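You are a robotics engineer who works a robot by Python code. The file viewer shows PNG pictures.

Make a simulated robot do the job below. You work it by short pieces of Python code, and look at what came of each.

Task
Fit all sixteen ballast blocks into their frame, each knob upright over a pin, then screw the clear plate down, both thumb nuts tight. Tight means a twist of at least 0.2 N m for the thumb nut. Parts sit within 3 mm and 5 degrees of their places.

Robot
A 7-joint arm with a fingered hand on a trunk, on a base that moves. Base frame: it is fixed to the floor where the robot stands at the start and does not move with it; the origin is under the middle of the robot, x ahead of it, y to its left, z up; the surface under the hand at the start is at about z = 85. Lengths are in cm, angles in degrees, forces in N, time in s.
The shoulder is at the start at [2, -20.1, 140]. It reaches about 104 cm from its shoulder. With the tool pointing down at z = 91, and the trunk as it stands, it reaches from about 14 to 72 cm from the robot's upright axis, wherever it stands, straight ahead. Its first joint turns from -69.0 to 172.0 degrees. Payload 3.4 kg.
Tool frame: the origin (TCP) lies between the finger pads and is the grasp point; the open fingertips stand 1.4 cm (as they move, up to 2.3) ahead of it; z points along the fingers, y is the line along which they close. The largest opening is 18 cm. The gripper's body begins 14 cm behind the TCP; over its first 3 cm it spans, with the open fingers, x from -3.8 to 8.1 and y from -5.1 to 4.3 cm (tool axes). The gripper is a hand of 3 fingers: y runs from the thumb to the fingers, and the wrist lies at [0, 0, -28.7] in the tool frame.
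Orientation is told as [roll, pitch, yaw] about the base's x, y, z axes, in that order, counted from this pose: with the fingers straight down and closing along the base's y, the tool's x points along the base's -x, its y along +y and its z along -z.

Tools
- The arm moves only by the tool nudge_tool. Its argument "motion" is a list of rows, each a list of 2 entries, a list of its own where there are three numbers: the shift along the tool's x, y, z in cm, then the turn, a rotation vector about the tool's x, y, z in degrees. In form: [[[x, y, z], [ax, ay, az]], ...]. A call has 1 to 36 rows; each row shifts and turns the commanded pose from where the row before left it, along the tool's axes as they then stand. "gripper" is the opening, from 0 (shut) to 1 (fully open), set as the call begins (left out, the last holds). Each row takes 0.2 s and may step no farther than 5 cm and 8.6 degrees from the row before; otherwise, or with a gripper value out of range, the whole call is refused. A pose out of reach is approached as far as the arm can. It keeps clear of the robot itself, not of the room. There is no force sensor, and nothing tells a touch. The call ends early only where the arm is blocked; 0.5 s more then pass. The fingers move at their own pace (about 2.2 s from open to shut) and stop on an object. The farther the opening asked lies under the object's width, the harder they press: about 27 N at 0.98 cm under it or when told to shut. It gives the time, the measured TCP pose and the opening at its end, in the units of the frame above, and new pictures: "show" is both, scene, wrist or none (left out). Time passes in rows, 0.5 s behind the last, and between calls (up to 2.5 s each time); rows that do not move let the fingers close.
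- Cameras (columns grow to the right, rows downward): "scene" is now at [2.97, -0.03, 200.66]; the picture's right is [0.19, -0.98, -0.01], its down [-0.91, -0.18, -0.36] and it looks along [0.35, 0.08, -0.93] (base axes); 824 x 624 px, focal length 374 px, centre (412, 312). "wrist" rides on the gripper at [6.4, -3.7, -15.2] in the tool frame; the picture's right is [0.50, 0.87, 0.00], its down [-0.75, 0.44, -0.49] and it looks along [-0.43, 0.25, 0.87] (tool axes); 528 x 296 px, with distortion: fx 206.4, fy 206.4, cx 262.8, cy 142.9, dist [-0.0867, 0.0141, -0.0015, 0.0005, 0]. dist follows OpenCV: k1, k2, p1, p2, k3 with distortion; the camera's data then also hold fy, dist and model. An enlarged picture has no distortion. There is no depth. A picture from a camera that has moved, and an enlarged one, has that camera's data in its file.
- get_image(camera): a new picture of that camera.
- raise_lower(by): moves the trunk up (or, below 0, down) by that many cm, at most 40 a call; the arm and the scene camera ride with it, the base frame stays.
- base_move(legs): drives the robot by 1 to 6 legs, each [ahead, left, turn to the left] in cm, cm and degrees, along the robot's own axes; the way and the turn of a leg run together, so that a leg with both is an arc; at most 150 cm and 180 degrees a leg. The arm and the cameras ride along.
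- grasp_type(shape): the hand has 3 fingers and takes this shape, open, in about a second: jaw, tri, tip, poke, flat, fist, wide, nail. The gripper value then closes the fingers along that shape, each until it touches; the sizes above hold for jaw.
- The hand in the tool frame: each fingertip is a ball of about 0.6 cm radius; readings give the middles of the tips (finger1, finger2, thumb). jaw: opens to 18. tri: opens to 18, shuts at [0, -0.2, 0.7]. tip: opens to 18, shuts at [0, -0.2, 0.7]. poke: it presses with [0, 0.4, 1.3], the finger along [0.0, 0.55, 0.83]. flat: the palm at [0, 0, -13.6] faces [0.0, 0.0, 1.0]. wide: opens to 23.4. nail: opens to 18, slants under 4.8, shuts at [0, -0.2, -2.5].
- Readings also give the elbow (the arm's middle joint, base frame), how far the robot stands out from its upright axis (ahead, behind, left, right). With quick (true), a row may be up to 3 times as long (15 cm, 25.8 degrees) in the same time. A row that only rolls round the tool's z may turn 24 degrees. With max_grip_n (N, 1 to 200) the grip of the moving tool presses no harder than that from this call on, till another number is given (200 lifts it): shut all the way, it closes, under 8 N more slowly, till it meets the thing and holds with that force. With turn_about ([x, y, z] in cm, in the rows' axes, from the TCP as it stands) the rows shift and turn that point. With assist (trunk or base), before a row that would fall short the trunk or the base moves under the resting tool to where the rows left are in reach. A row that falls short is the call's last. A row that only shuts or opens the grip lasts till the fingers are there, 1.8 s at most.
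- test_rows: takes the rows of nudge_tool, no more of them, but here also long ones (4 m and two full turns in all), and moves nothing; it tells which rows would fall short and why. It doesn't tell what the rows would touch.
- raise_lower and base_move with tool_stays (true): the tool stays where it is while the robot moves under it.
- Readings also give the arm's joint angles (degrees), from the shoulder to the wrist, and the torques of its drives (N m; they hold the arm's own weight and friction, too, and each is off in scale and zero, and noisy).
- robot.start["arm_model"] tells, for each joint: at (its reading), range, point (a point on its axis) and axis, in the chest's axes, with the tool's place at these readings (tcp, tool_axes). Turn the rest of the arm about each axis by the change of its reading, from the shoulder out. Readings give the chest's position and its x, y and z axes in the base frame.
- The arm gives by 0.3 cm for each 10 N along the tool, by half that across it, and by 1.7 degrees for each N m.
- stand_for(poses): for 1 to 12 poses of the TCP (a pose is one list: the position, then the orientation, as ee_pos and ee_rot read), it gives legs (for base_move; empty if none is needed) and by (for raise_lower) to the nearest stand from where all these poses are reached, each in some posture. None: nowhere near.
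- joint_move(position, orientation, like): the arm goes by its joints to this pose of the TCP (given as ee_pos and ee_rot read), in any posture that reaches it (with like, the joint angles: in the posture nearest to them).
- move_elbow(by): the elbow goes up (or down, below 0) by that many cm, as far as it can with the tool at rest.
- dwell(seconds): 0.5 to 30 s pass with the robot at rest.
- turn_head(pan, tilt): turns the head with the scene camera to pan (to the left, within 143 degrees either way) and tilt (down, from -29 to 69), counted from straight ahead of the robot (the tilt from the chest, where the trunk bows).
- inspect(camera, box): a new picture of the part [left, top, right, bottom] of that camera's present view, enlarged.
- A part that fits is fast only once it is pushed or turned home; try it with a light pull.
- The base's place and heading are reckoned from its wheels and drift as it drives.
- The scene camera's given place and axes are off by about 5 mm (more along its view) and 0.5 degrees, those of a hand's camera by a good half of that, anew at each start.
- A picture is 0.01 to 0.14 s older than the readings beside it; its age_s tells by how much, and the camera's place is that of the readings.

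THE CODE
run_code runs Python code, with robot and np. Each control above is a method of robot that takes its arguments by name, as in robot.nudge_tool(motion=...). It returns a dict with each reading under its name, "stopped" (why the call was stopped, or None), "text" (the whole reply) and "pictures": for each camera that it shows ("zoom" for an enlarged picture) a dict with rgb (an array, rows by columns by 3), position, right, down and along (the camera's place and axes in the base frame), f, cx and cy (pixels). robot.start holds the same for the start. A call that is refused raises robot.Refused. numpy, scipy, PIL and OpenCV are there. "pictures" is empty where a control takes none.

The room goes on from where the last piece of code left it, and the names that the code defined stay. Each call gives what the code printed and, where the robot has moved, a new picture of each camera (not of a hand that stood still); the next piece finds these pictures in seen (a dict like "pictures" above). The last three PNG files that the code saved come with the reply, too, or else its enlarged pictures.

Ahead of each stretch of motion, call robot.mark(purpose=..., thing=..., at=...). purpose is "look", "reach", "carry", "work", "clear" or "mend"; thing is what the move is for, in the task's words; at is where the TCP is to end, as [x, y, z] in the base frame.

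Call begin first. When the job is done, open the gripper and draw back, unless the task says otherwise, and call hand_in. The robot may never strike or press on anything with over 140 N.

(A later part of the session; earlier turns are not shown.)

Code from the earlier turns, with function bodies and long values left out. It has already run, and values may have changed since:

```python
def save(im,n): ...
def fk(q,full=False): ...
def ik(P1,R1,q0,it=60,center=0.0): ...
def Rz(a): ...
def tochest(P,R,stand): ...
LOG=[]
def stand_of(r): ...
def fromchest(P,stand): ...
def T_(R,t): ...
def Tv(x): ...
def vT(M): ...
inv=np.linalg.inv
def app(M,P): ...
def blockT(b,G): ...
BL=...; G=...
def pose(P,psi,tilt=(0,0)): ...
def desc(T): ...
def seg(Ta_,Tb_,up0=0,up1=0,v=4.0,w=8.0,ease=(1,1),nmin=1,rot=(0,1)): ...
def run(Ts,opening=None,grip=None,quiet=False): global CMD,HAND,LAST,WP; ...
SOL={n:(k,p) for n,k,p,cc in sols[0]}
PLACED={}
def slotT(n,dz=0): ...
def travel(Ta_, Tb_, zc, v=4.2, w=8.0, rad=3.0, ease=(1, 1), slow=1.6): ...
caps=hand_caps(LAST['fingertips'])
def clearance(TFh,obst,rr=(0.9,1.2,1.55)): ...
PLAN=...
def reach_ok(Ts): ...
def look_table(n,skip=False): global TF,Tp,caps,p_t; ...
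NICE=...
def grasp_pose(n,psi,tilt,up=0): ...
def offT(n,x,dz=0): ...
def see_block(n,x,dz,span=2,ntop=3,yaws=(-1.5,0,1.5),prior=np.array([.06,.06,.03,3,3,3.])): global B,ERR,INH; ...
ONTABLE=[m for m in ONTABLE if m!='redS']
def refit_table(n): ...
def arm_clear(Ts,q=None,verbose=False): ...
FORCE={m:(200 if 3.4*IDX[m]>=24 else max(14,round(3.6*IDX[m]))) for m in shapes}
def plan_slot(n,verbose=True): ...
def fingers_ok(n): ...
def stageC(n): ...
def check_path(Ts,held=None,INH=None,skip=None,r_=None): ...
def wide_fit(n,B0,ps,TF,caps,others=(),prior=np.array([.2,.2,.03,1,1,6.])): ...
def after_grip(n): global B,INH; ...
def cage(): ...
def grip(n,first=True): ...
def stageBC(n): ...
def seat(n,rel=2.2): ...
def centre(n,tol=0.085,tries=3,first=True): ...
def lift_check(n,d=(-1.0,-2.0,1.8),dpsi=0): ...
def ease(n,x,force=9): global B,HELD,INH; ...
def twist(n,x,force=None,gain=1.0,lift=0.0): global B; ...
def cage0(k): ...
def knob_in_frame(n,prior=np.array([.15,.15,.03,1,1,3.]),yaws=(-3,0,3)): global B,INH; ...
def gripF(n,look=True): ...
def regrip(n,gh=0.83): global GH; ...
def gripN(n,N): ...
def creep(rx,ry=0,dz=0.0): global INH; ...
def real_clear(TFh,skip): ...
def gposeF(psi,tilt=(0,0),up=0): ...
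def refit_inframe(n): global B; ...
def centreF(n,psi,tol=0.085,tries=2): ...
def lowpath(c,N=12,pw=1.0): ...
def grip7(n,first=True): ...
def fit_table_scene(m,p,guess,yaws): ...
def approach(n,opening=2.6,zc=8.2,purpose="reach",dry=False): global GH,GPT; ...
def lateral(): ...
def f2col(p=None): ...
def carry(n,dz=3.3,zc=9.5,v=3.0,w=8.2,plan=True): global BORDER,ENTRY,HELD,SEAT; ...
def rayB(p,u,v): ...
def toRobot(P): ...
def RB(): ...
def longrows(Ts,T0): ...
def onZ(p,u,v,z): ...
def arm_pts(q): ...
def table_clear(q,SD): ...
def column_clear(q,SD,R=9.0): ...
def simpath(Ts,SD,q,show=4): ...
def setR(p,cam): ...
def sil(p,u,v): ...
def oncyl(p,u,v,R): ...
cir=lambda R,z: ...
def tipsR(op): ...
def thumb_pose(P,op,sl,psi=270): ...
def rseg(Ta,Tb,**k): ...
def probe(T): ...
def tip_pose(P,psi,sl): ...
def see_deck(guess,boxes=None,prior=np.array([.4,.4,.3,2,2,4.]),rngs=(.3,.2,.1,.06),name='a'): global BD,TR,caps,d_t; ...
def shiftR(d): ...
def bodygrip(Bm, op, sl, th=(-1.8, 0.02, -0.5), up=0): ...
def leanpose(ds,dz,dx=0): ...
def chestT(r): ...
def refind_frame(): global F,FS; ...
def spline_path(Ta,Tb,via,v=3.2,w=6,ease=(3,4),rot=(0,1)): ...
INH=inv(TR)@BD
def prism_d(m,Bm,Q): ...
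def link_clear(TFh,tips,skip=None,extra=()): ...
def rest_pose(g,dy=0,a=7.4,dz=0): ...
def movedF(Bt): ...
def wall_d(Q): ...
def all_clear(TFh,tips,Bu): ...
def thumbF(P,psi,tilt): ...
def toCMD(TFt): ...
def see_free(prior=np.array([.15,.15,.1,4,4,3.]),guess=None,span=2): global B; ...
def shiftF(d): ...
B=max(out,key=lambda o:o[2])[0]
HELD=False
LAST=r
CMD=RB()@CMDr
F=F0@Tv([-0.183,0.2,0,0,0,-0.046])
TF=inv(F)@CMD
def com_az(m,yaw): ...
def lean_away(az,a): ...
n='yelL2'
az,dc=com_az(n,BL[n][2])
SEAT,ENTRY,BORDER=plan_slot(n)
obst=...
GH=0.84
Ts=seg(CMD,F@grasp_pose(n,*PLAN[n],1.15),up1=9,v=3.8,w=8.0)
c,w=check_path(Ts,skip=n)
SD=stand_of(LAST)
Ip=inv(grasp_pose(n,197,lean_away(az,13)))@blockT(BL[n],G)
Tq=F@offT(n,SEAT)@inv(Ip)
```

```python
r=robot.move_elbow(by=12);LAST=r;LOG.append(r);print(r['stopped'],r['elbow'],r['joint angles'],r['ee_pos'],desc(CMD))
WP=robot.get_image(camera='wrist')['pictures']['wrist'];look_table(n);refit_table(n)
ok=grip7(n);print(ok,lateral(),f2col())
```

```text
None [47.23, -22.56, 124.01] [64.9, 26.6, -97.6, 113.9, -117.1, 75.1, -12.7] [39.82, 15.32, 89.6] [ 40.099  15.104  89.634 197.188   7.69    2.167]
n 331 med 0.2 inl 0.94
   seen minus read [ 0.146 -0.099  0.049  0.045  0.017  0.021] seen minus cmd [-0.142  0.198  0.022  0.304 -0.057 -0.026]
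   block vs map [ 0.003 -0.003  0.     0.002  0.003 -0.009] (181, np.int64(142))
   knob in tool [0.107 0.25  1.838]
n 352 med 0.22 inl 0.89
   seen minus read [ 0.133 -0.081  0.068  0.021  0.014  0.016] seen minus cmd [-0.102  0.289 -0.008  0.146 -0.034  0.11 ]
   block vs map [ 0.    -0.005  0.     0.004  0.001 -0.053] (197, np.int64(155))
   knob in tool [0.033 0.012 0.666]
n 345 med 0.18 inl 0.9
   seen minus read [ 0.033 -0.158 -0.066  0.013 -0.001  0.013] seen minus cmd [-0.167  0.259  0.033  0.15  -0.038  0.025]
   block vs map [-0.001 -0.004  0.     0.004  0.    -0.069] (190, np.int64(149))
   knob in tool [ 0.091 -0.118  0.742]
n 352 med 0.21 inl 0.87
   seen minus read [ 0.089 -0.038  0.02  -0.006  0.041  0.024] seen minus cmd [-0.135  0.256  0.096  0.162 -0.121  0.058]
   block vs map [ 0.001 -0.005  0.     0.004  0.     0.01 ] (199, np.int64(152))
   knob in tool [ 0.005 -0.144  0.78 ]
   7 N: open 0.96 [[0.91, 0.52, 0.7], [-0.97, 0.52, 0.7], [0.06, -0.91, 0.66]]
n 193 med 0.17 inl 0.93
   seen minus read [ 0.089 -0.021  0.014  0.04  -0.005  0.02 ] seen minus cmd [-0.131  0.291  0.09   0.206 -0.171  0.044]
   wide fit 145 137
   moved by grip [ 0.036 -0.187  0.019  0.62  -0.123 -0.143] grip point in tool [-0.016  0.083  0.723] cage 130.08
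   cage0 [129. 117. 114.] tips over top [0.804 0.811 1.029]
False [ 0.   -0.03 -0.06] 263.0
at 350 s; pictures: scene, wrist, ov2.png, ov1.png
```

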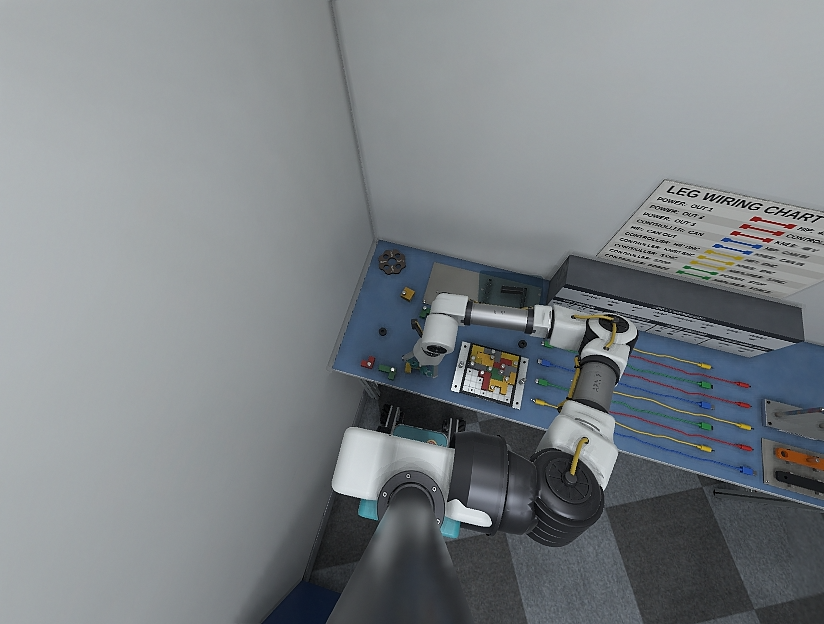

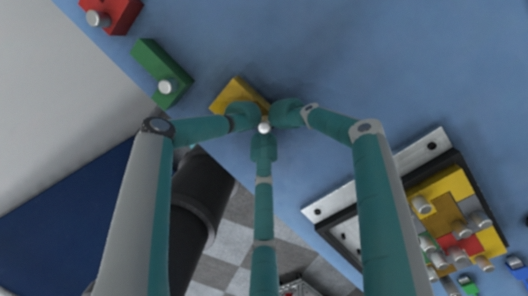

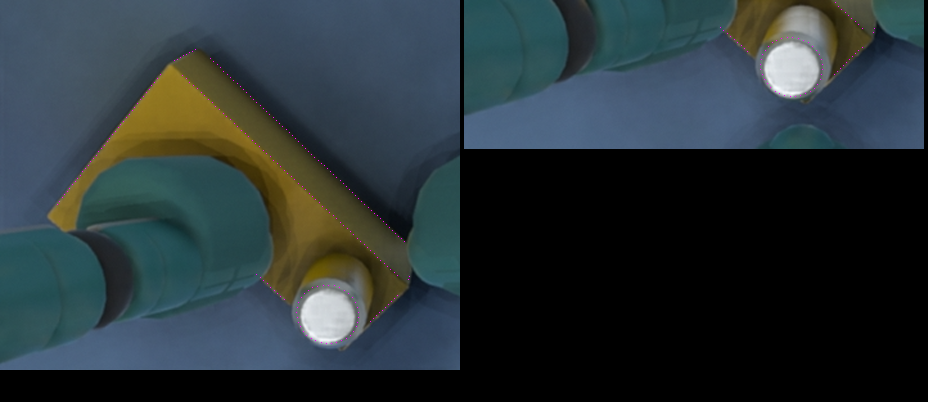

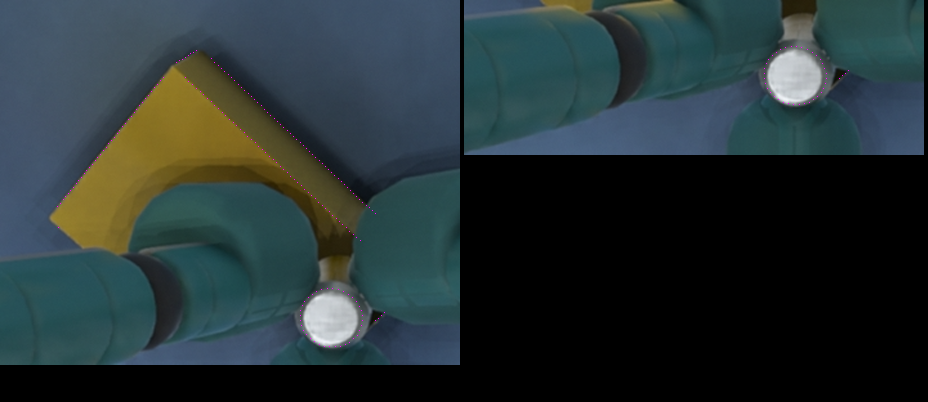

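```python
GPT=np.array([0.02,-0.33,0.71]);ok=regrip(n,gh=0.83);print(ok,lateral(),f2col())
```

```text
knob in tool [-0.012  0.078  0.753] BL [-3.348 21.255  4.559]
n 334 med 0.17 inl 0.85
   seen minus read [ 0.056 -0.287  0.011  0.1    0.004  0.048] seen minus cmd [-0.121  0.225  0.04   0.224 -0.037  0.113]
   block vs map [ 0.012 -0.004  0.     0.004  0.001  0.261] (190, np.int64(153))
   knob in tool [ 0.037 -0.333  0.675]
   7 N: open 1.22 [[0.79, 0.44, 0.69], [-1.08, 0.59, 0.72], [0.03, -1.22, 0.72]]
n 179 med 0.14 inl 0.94
   seen minus read [ 0.033 -0.303  0.007 -0.006 -0.009  0.015] seen minus cmd [-0.144  0.18   0.02   0.126 -0.117  0.083]
   wide fit 148 141
   moved by grip [-0.052 -0.12   0.013  0.624  0.031 -2.371] grip point in tool [-0.006 -0.261  0.631] cage 130.53
   cage0 [ 92. 134. 133.] tips over top [0.681 0.634 0.865]
False [ 0.01 -0.03 -0.03] 263.5
at 353 s; pictures: scene, wrist, ov2.png, ov1.png
```

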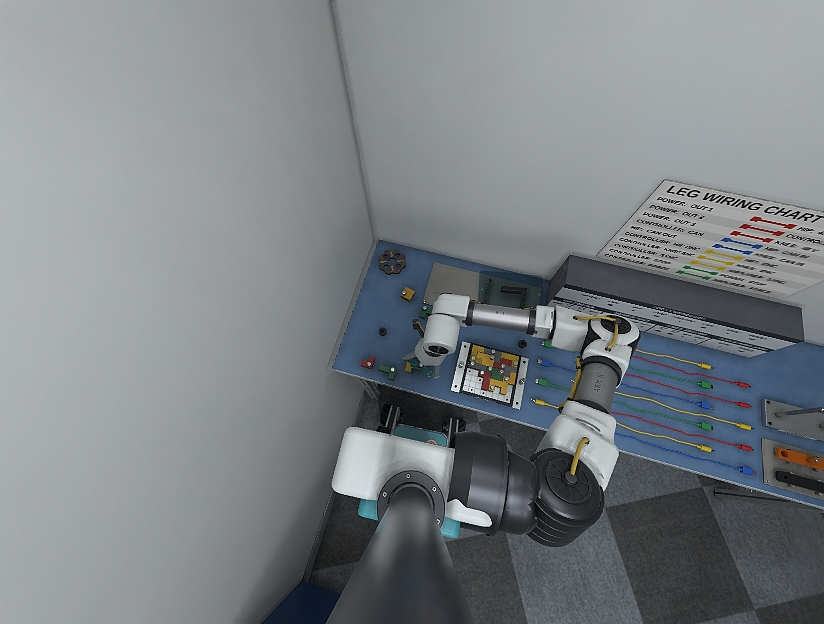

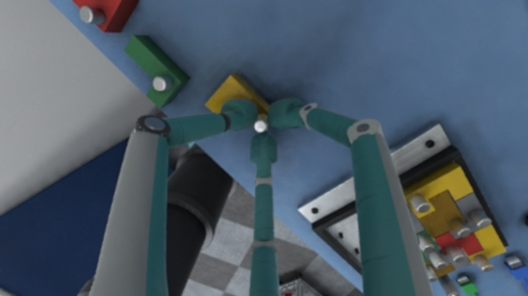

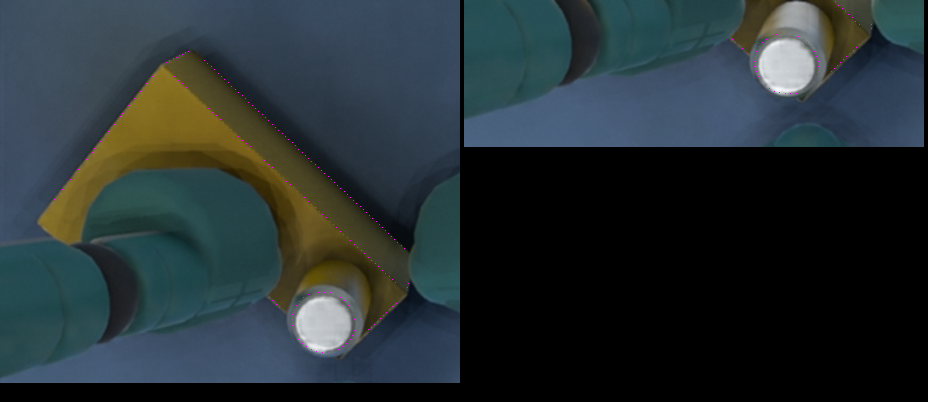

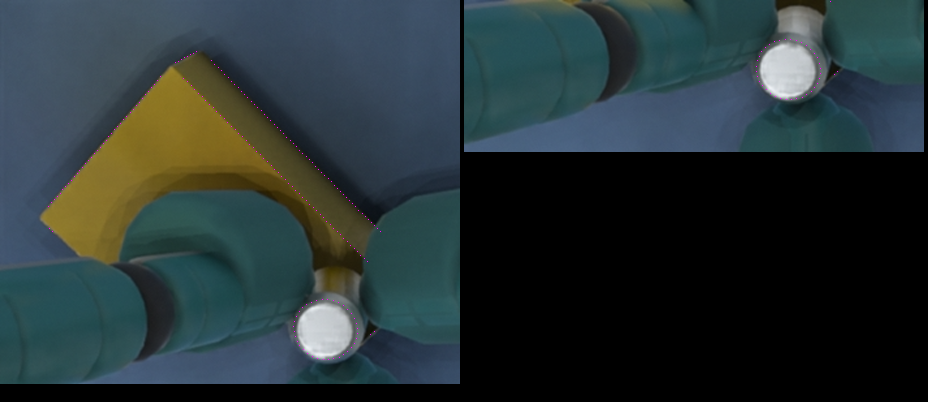

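```python
robot.mark(purpose="reach",thing=NICE[n]+" ballast block",at=[float(x) for x in CMD[:3,3]])
BL[n]=np.array([*B[:2,3],np.degrees(np.arctan2(B[1,0],B[0,0]))])
run([shiftF((0,0,0.07))],opening=0,grip=13,quiet=True);print(LAST['time_s'],LAST['opening'],LAST['fingertips'])
look_table(n,skip=True);after_grip(n);k=app(INH,[0,0,GH]);print('   cage0',cage0(k),'tips',app(inv(INH),LAST['fingertips']),lateral(),f2col())
```

```text
353.3 1.34 [[0.69, 0.6, 0.66], [-1.26, 0.65, 0.65], [0.03, -1.12, 0.62]]
n 181 med 0.17 inl 0.92
   seen minus read [ 0.    -0.116 -0.068 -0.062 -0.025  0.005] seen minus cmd [-0.092  0.142 -0.055  0.139 -0.163  0.074]
   wide fit 136 99
   moved by grip [ 0.026 -0.061 -0.009 -0.727 -0.631 -5.231] grip point in tool [-0.038 -0.266  0.648] cage 135.34
   cage0 [ 92. 138. 131.] tips [[ 0.972 -0.56   0.681]
 [-0.848 -1.263  0.696]
 [-0.217  0.814  0.988]] [-0.17 -0.07 -0.03] 260.5
at 353 s; pictures: scene, wrist, ov1.png
```

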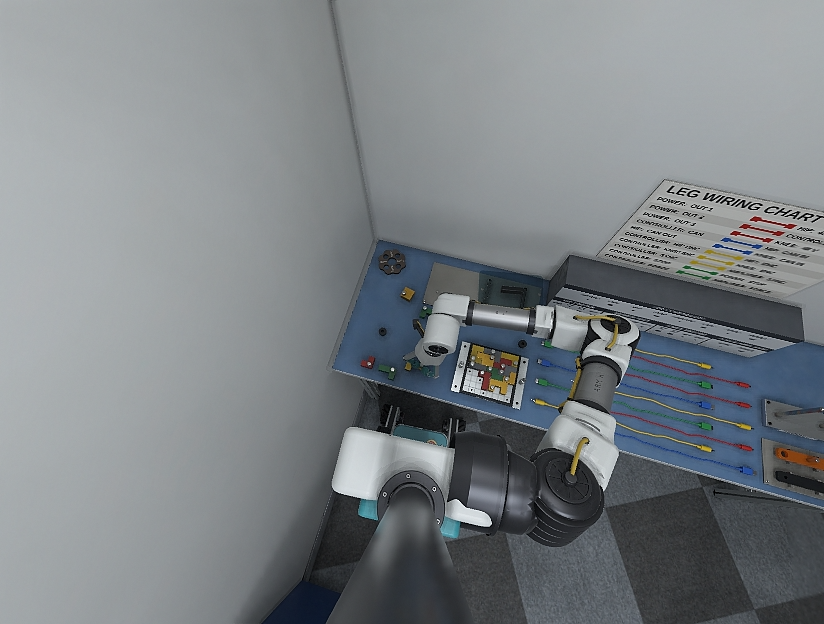

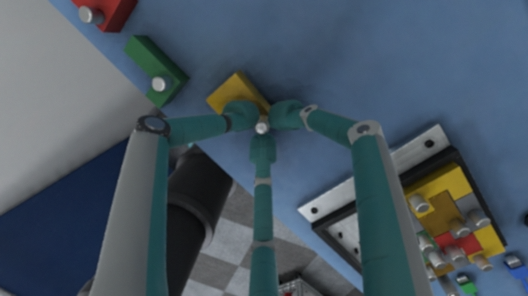

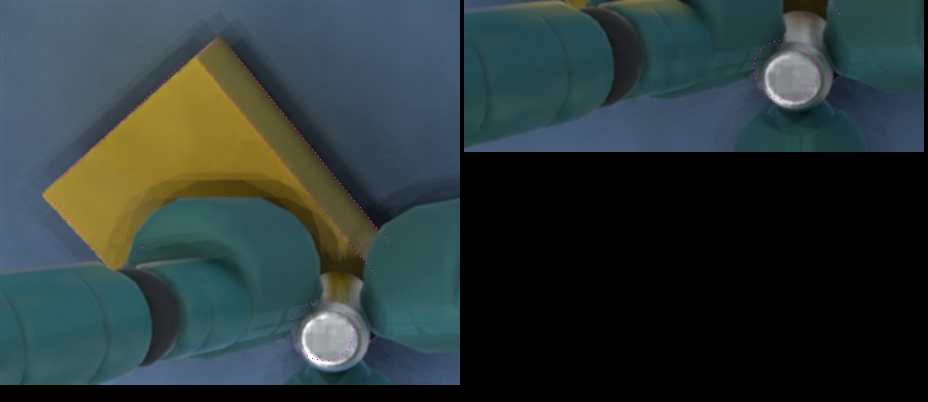

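```python
GPT=np.array([0.02,-0.22,0.71]);GH=0.88
robot.mark(purpose="mend",thing=NICE[n]+" ballast block",at=[float(x) for x in CMD[:3,3]])
run([CMD,CMD@T_(np.eye(3),[-0.08,0.06,-0.08])],opening=2.55,quiet=True);BL[n]=np.array([*B[:2,3],np.degrees(np.arctan2(B[1,0],B[0,0]))]);look_table(n,skip=True)
Bq=wide_fit(n,blockT(BL[n],G),p_t[:2],TF,caps,prior=np.array([.2,.2,.005,.05,.05,6.]));BL[n]=np.array([*Bq[:2,3],np.degrees(np.arctan2(Bq[1,0],Bq[0,0]))]);print(BL[n])
look_table(n);refit_table(n);print(app(inv(TF),[*BL[n][:2],G['zt']+GH]))
```

```text
n 178 med 0.17 inl 0.93
   seen minus read [-0.055 -0.217  0.078  0.006  0.001  0.019] seen minus cmd [-0.138  0.275 -0.011  0.158 -0.034  0.023]
   wide fit 199 174
[-3.254 21.088 -5.387]
n 351 med 0.19 inl 0.9
   seen minus read [-0.053 -0.222  0.078  0.006  0.023  0.023] seen minus cmd [-0.135  0.27  -0.011  0.158 -0.012  0.027]
   block vs map [ 0.003 -0.004  0.     0.003  0.     0.022] (199, np.int64(172))
[ 0.148 -0.168  0.692]
at 355 s; pictures: scene, wrist, ov2.png
```

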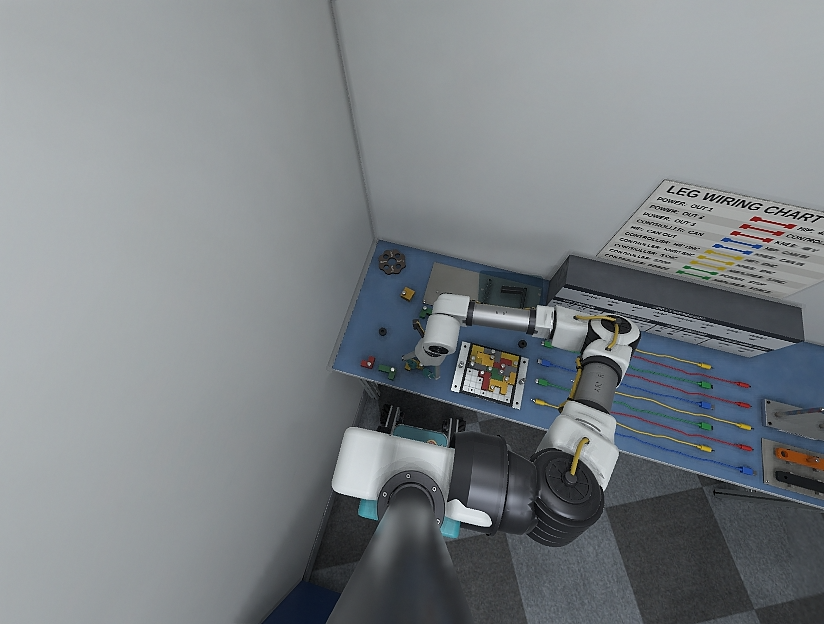

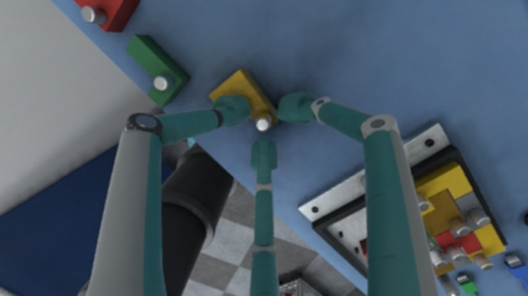

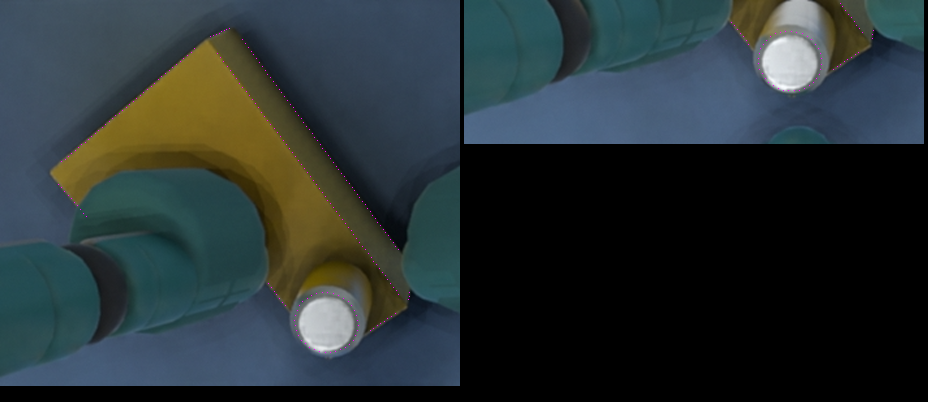

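```python
az,dc=com_az(n,BL[n][2]);PLAN[n]=(188,lean_away(az,8));tg=CMD@inv(TF)@grasp_pose(n,*PLAN[n],0)
run(seg(CMD,tg,v=0.6,w=5,ease=(0,0)),quiet=True);look_table(n);refit_table(n)
ok=grip7(n,first=False);print(ok,lateral(),f2col())
```

```text
n 349 med 0.19 inl 0.89
   seen minus read [-0.028 -0.15   0.015  0.079  0.011  0.025] seen minus cmd [-0.156  0.268  0.065  0.471  0.084  0.207]
   block vs map [ 0.003 -0.004  0.     0.004 -0.001  0.01 ] (192, np.int64(156))
   knob in tool [ 0.046 -0.203  0.785]
   7 N: open 0.6 [[1.05, 0.56, 0.66], [-0.86, 0.59, 0.76], [-0.03, -0.89, 0.84]]
n 193 med 0.19 inl 0.96
   seen minus read [-0.022 -0.138  0.007  0.077 -0.015  0.032] seen minus cmd [-0.149  0.312  0.076  0.434  0.055  0.198]
   wide fit 145 144
   moved by grip [ 0.117 -0.237  0.01   0.423  0.011  1.302] grip point in tool [0.089 0.101 0.743] cage 127.22
   cage0 [131. 107. 123.] tips over top [0.903 0.796 0.916]
False [0.04 0.08 0.03] 265.0
at 357 s; pictures: scene, wrist, ov2.png, ov1.png
```

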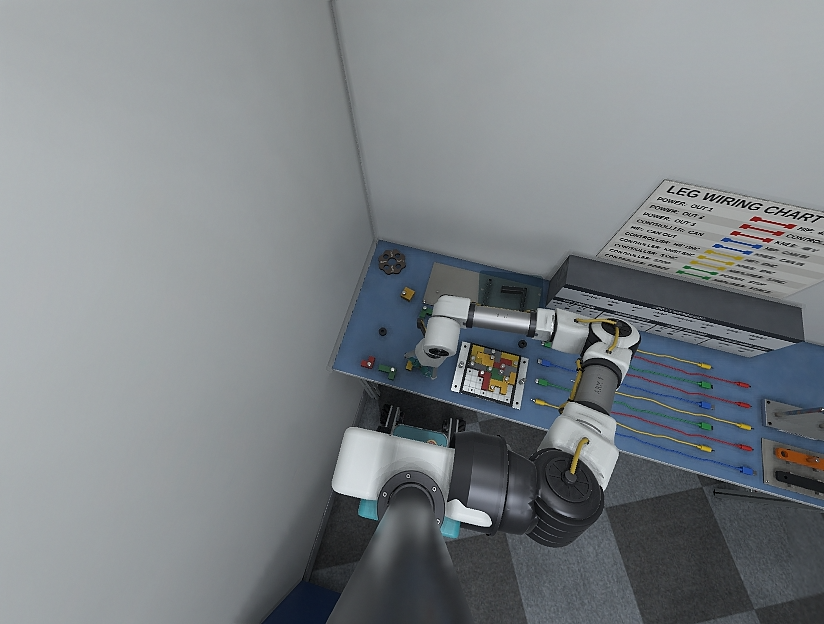

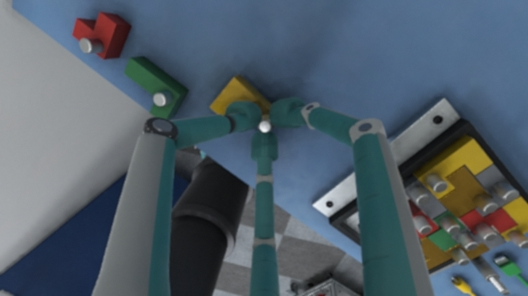

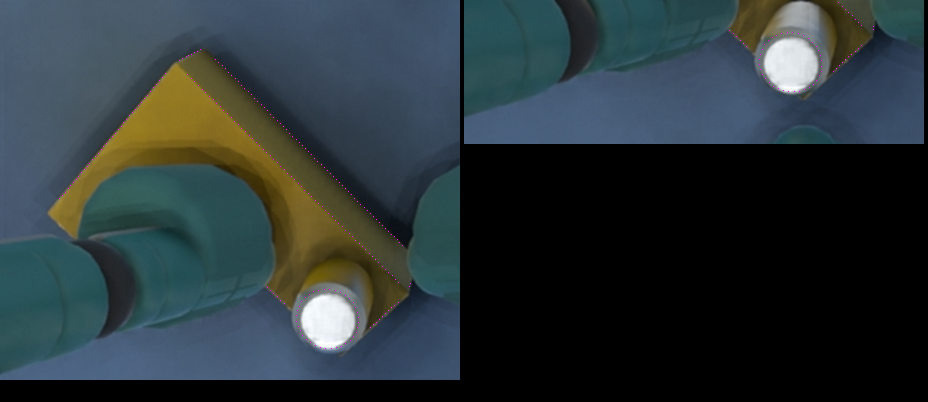

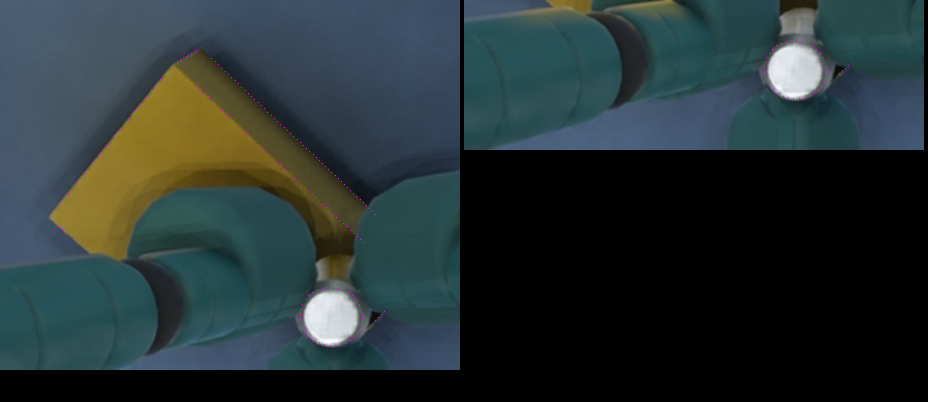

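```python
def grip_soft(n,first=True,N=2):
    centre(n,tol=0.07,first=first)
    run([CMD],opening=0,grip=N,quiet=True);print('  ',N,'N: t',LAST['time_s'],'open',LAST['opening'],LAST['fingertips'])
    look_table(n,skip=True);after_grip(n);k=app(INH,[0,0,GH]);print('   cage0',cage0(k),'tips over top',app(inv(INH),LAST['fingertips'])[:,2],'tip distances',np.linalg.norm(app(inv(INH),LAST['fingertips'])[:,:2],axis=1))
    return -0.09<k[0]<0.11 and -0.24<k[1]<-0.02 and cage0(k).max()<139
GPT=np.array([0.01,-0.2,0.71]);GH=0.87
BL[n]=np.array([*B[:2,3],np.degrees(np.arctan2(B[1,0],B[0,0]))]);kp=app(inv(TF),[*BL[n][:2],G['zt']+GH])
run([CMD,CMD@T_(np.eye(3),0.95*(kp-GPT))],opening=2.4,quiet=True);look_table(n);refit_table(n)
ok=grip_soft(n,first=False);print(ok,lateral(),f2col())
```

```text
n 324 med 0.18 inl 0.88
   seen minus read [-0.009 -0.166 -0.027  0.094 -0.025  0.028] seen minus cmd [-0.113  0.212  0.056  0.434  0.034  0.24 ]
   block vs map [ 0.008 -0.004  0.     0.004  0.001  0.187] (189, np.int64(157))
   knob in tool [ 0.003 -0.286  0.707]
n 338 med 0.18 inl 0.91
   seen minus read [ 0.016 -0.061  0.051  0.144  0.003  0.034] seen minus cmd [-0.103  0.227  0.068  0.448  0.067  0.194]
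   block vs map [-0.002 -0.004  0.     0.004  0.001 -0.062] (190, np.int64(159))
   knob in tool [-0.008 -0.199  0.718]
   2 N: t 360.4 open 0.96 [[0.87, 0.61, 0.7], [-0.93, 0.66, 0.68], [-0.01, -1.09, 0.76]]
n 185 med 0.2 inl 0.96
   seen minus read [ 0.007 -0.042  0.029  0.109 -0.005  0.035] seen minus cmd [-0.132  0.255  0.036  0.414  0.056  0.197]
   wide fit 150 140
   moved by grip [-0.017 -0.061  0.005  0.308 -0.015 -0.616] grip point in tool [-0.013 -0.113  0.668] cage 130.32
   cage0 [108. 127. 125.] tips over top [0.743 0.752 0.912] tip distances [1.135 1.193 0.98 ]
True [-0.09  0.11  0.01] 264.0
at 360 s; pictures: scene, wrist, ov2.png, ov1.png
```

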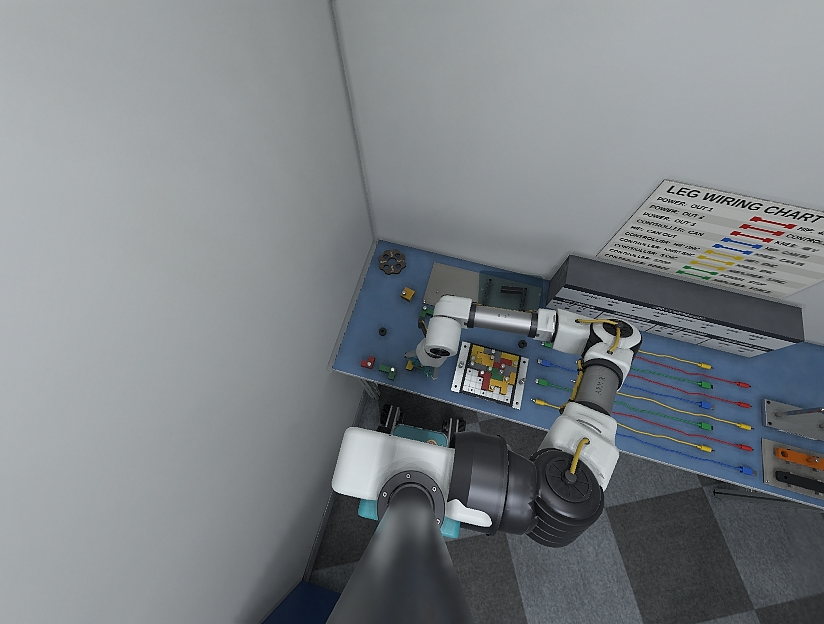

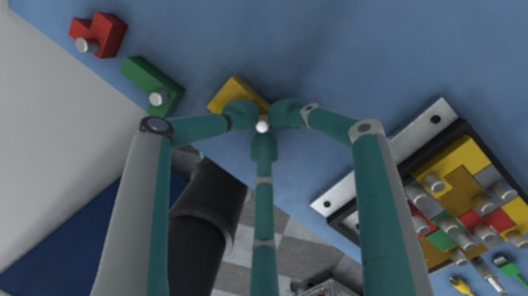

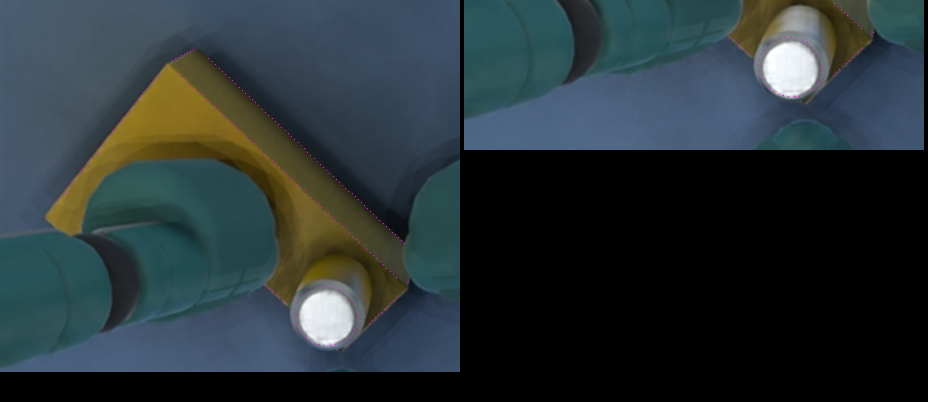

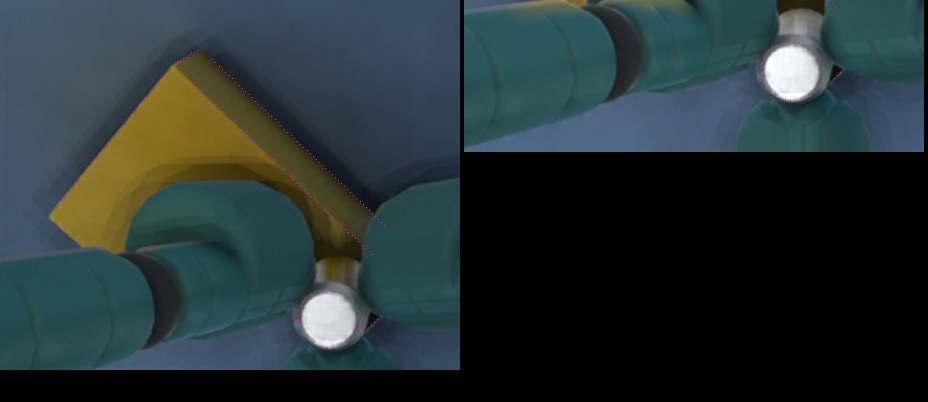

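```python
def squeeze_lift(n,d,dpsi):
    robot.mark(purpose="reach",thing=NICE[n]+" ballast block",at=[float(x) for x in CMD[:3,3]])
    gripF(n);c2=f2col();k=app(INH,[0,0,GH]);print('   sideways',lateral(),c2)
    if abs(c2-263.5)<6 and -0.24<k[1]<0.05 and abs(k[0])<0.14:
        lift_check(n,d,dpsi);k=app(INH,[0,0,GH]);print('   sideways',lateral(),f2col(),'tips',app(inv(INH),LAST['fingertips']));return True
    print('NOT LIFTED');return False
ok=squeeze_lift(n,(0.2,-0.8,2.2),-6)
```

```text
t 361.2 200 N: open 0.99 [[0.67, 0.53, 0.63], [-0.8, 0.45, 0.59], [0.03, -1.07, 0.61]]
n 184 med 0.16 inl 0.93
   seen minus read [ 0.003 -0.247 -0.038  0.043 -0.026  0.015] seen minus cmd [-0.124  0.192 -0.004  0.351  0.047  0.247]
   wide fit 143 137
   moved by grip [-0.018 -0.183  0.013  0.551 -0.13  -2.655] grip point in tool [-0.042 -0.061  0.614] cage 128.01
   cage0 [114. 127. 119.] tips over top [0.775 0.828 1.007]
   sideways [-0.12 -0.01 -0.03] 266.0
   path: 4 rows; clearance block 3.51 greenL2@0 fingers 6.20 greenL2@0 left wall 23.1 back wall 31.4
t 362.6 open 0.94 [[0.71, 0.43, 0.64], [-0.8, 0.45, 0.59], [-0.02, -0.82, 0.57]]
n 256 med 0.16 inl 0.96
   seen minus read [ 0.114 -0.072 -0.032  0.086 -0.045  0.036] seen minus cmd [-0.168  0.213 -0.047  0.185 -0.127  0.151]
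     fit [-0.022  0.01   0.014  0.094 -0.621 -0.475] 141 131 125
grip point in tool [-0.061 -0.077  0.602] knob axis in tool [-0.746 -7.619] tilt [-0.094 -0.23 ] over bench 2.18 2.2
   cage 128.64
   sideways [-0.02 -0.01  0.02] 264.5 tips [[ 0.873 -0.278  0.754]
 [-0.576 -0.7    0.821]
 [-0.151  0.717  0.999]]
at 363 s; pictures: scene, wrist, ov1.png
```

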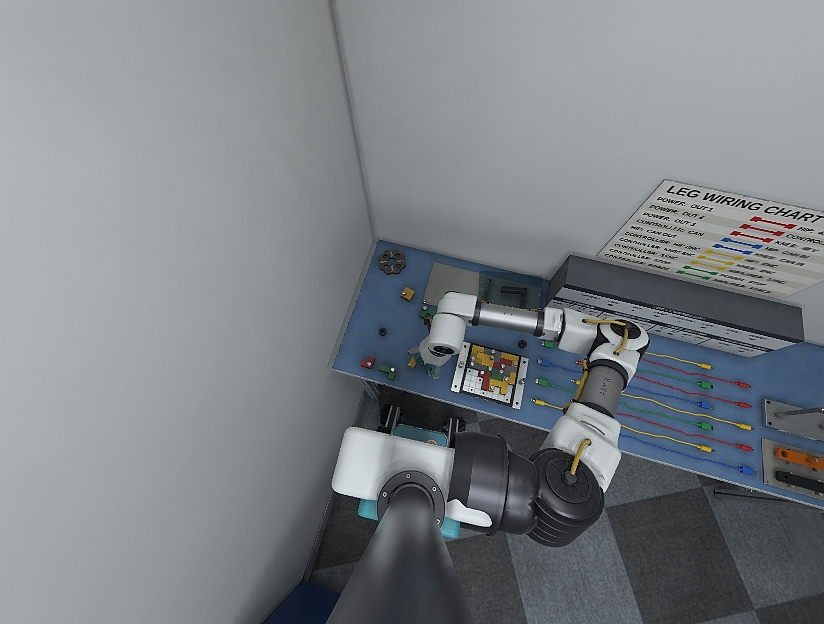

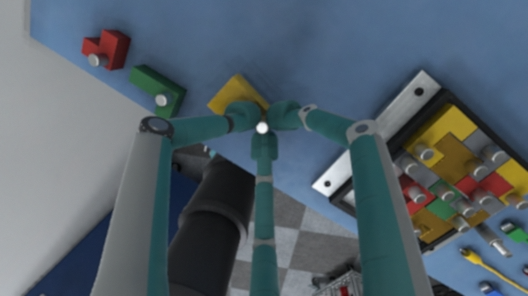

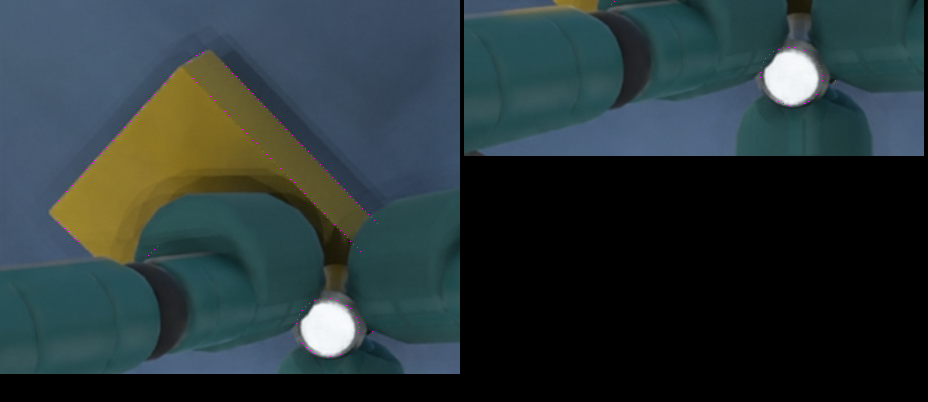

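```python
EOFF=np.array([-0.12,0.17,0])
def carry(n,dz=3.6,zb=5.7,v=3.0,w=8.3,plan=True):
    # the block stays level; zb is the height of its underside on the way
    global SEAT,ENTRY,BORDER,HELD
    if plan: SEAT,ENTRY,BORDER=plan_slot(n)
    HELD=True;K=T_(np.eye(3),[0,0,GH])
    def asP(Bw):
        yaw=np.degrees(np.arctan2(Bw[1,0],Bw[0,0]));return pose(app(Bw,[0,0,GH]),0)@inv(pose([0,0,0],0))@T_(Rz(yaw),[0,0,0])
    Bc=CMD@INH;Bt=F@T_(np.eye(3),-EOFF)@offT(n,ENTRY,dz);p0=desc(CMD)[3];p1=desc(Bt@inv(INH))[3]
    Pa=pose(app(Bc,[0,0,GH]),p0);Pb=pose(app(Bt,[0,0,GH]),p1);Ps=travel(Pa,Pb,F[2,3]+zb+G['H']+GH,v=v,w=w,slow=2.0)
    Ja=inv(Pa)@CMD;Jb=inv(Pb)@Bt@inv(INH);dJ=vT(inv(Ja)@Jb);Ts=[P@Ja@Tv(dJ*min(1,(i+1)/(0.7*len(Ps)))) for i,P in enumerate(Ps)]
    c,w=check_path(Ts,n,INH);print('   to',desc(Ts[-1]),arm_clear(Ts))
    assert c>0.25 and w>0.8 and reach_ok(Ts)
    if n in ONTABLE: ONTABLE.remove(n)
    robot.mark(purpose="carry",thing=NICE[n]+" ballast block",at=[float(x) for x in (F@slotT(n)@inv(INH))[:3,3]])
    run(Ts)
    if LAST['opening']<0.4: print('EMPTY HAND');HELD=False;ONTABLE.append(n);return False
    see_block(n,ENTRY,dz,span=5,ntop=5,yaws=(-4,-2,0,2,4),prior=np.array([.12,.12,.04,6,6,5.]));print('   grip point',app(INH,[0,0,GH]),'axis in tool',np.degrees(INH[:2,2]),lateral(),f2col());return True
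ok=carry(n,plan=False)
```

```text
   path: 24 rows; clearance block 0.37 goldU@23 fingers 2.97 goldU@23 left wall 23.9 back wall 31.4
   to [36.992 -5.333 92.831 15.877 -7.148 -2.839] (np.float64(28.8), np.float64(24.6), array([  36.,   51.,  -66.,  136., -131.,  103.,  153.]))
t 367.8 open 0.0 cmd [36.992 -5.333 92.831 15.877 -7.148 -2.839] hand-cmd [-0.184  0.182  0.103  0.281  0.032  0.302]
   q [39.9, 49.8, -70.2, 135.6, -130.0, 103.8, 155.4] tq [10.42, 5.99, 5.76, 4.76, 0.75, -0.05, 0.03] tips [[-1.51, 0.14, 0.1], [-0.05, -1.21, 0.4], [0.05, 0.47, 0.37]] trunk 3.9
EMPTY HAND
at 368 s; pictures: scene, wrist
```

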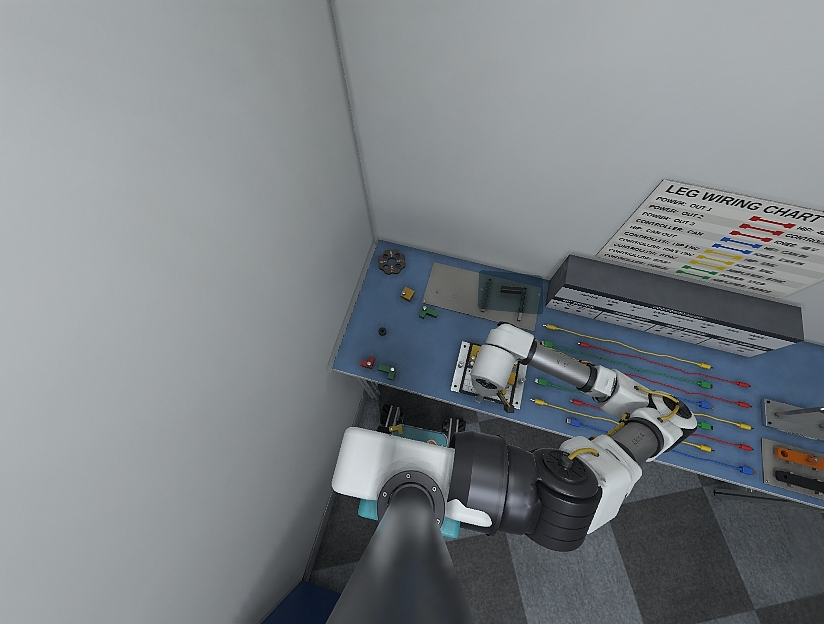

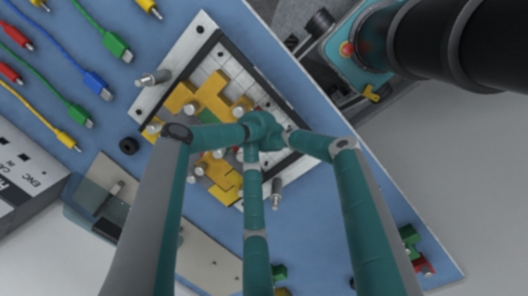

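```python
import inspect as _insp
if 'yelL2' in ONTABLE: ONTABLE.remove('yelL2')
print(ONTABLE, PLACED.keys() if hasattr(PLACED,'keys') else PLACED)
ps=robot.get_image(camera='scene')['pictures']['scene']
pw=robot.get_image(camera='wrist')['pictures']['wrist']
z1=robot.inspect(camera='scene',box=[397-68,429-52,397+68,429+52])['pictures']['zoom']
z2=robot.inspect(camera='wrist',box=[370-44,93-25,370+44,93+25])['pictures']['zoom']
save(ps['rgb'],'a.png'); save(z1['rgb'],'b.png'); save(z2['rgb'],'c.png')
```

```text
['goldO', 'greenL1', 'redV', 'greenL2'] dict_keys(['greenZ', 'yelL1', 'redS', 'greyS', 'goldV', 'yelP', 'greyL', 'yelU', 'greyI', 'redL', 'goldU'])
at 370 s; pictures: a.png.png, b.png.png, c.png.png
```

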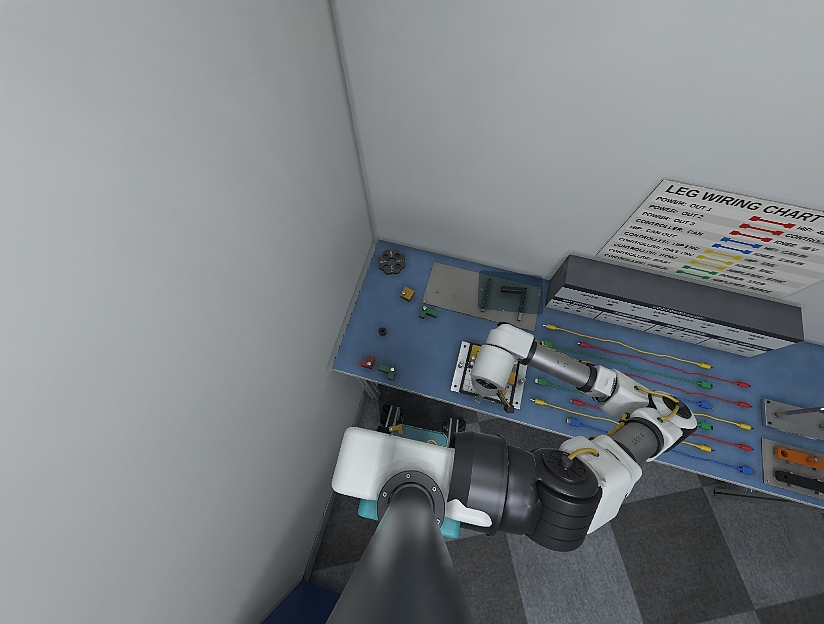

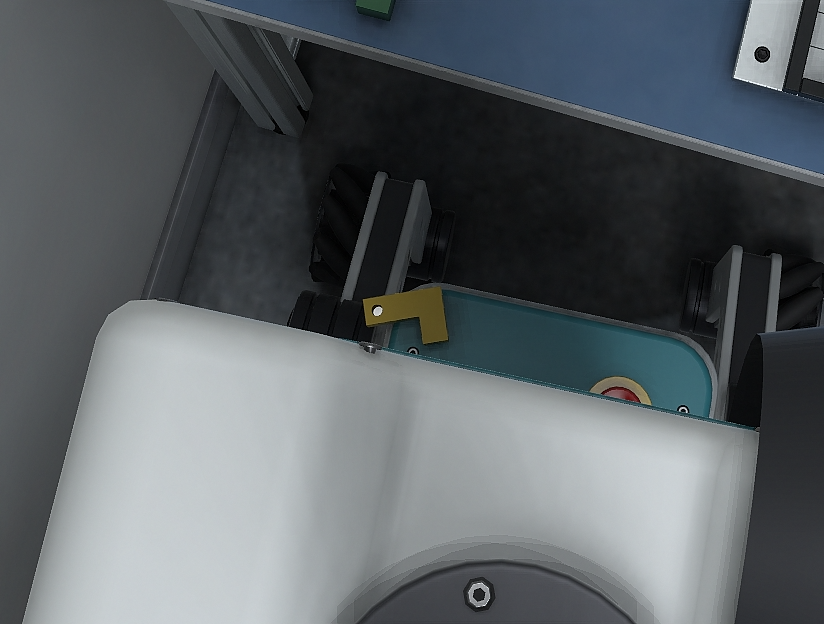

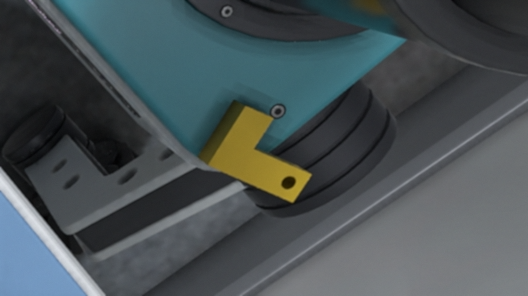

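```python
z1=setR(robot.inspect(camera='scene',box=[396-16,429-12,396+16,429+12])['pictures']['zoom'],'s')
z2=setR(robot.inspect(camera='wrist',box=[368-20,96-11,368+20,96+11])['pictures']['zoom'],'w')
print(z1['rgb'].shape,z1['f'],z2['rgb'].shape,z2['f'])
save(z1['rgb'],'a'); 
import cv2
save(cv2.resize(z2['rgb'],None,fx=2,fy=2,interpolation=cv2.INTER_CUBIC),'b')
print(inv(z1['Tcf'])[:3,3],inv(z2['Tcf'])[:3,3])
print(SOL['yelL2'] if 'yelL2' in SOL else SOL)
```

```text
(624, 824, 3) 5978.5 (296, 528, 3) 2514.5
[  3.137   0.151 199.846] [ 18.929 -18.819 108.122]
(2, (7, 3))
at 372 s; pictures: a.png, b.png
```

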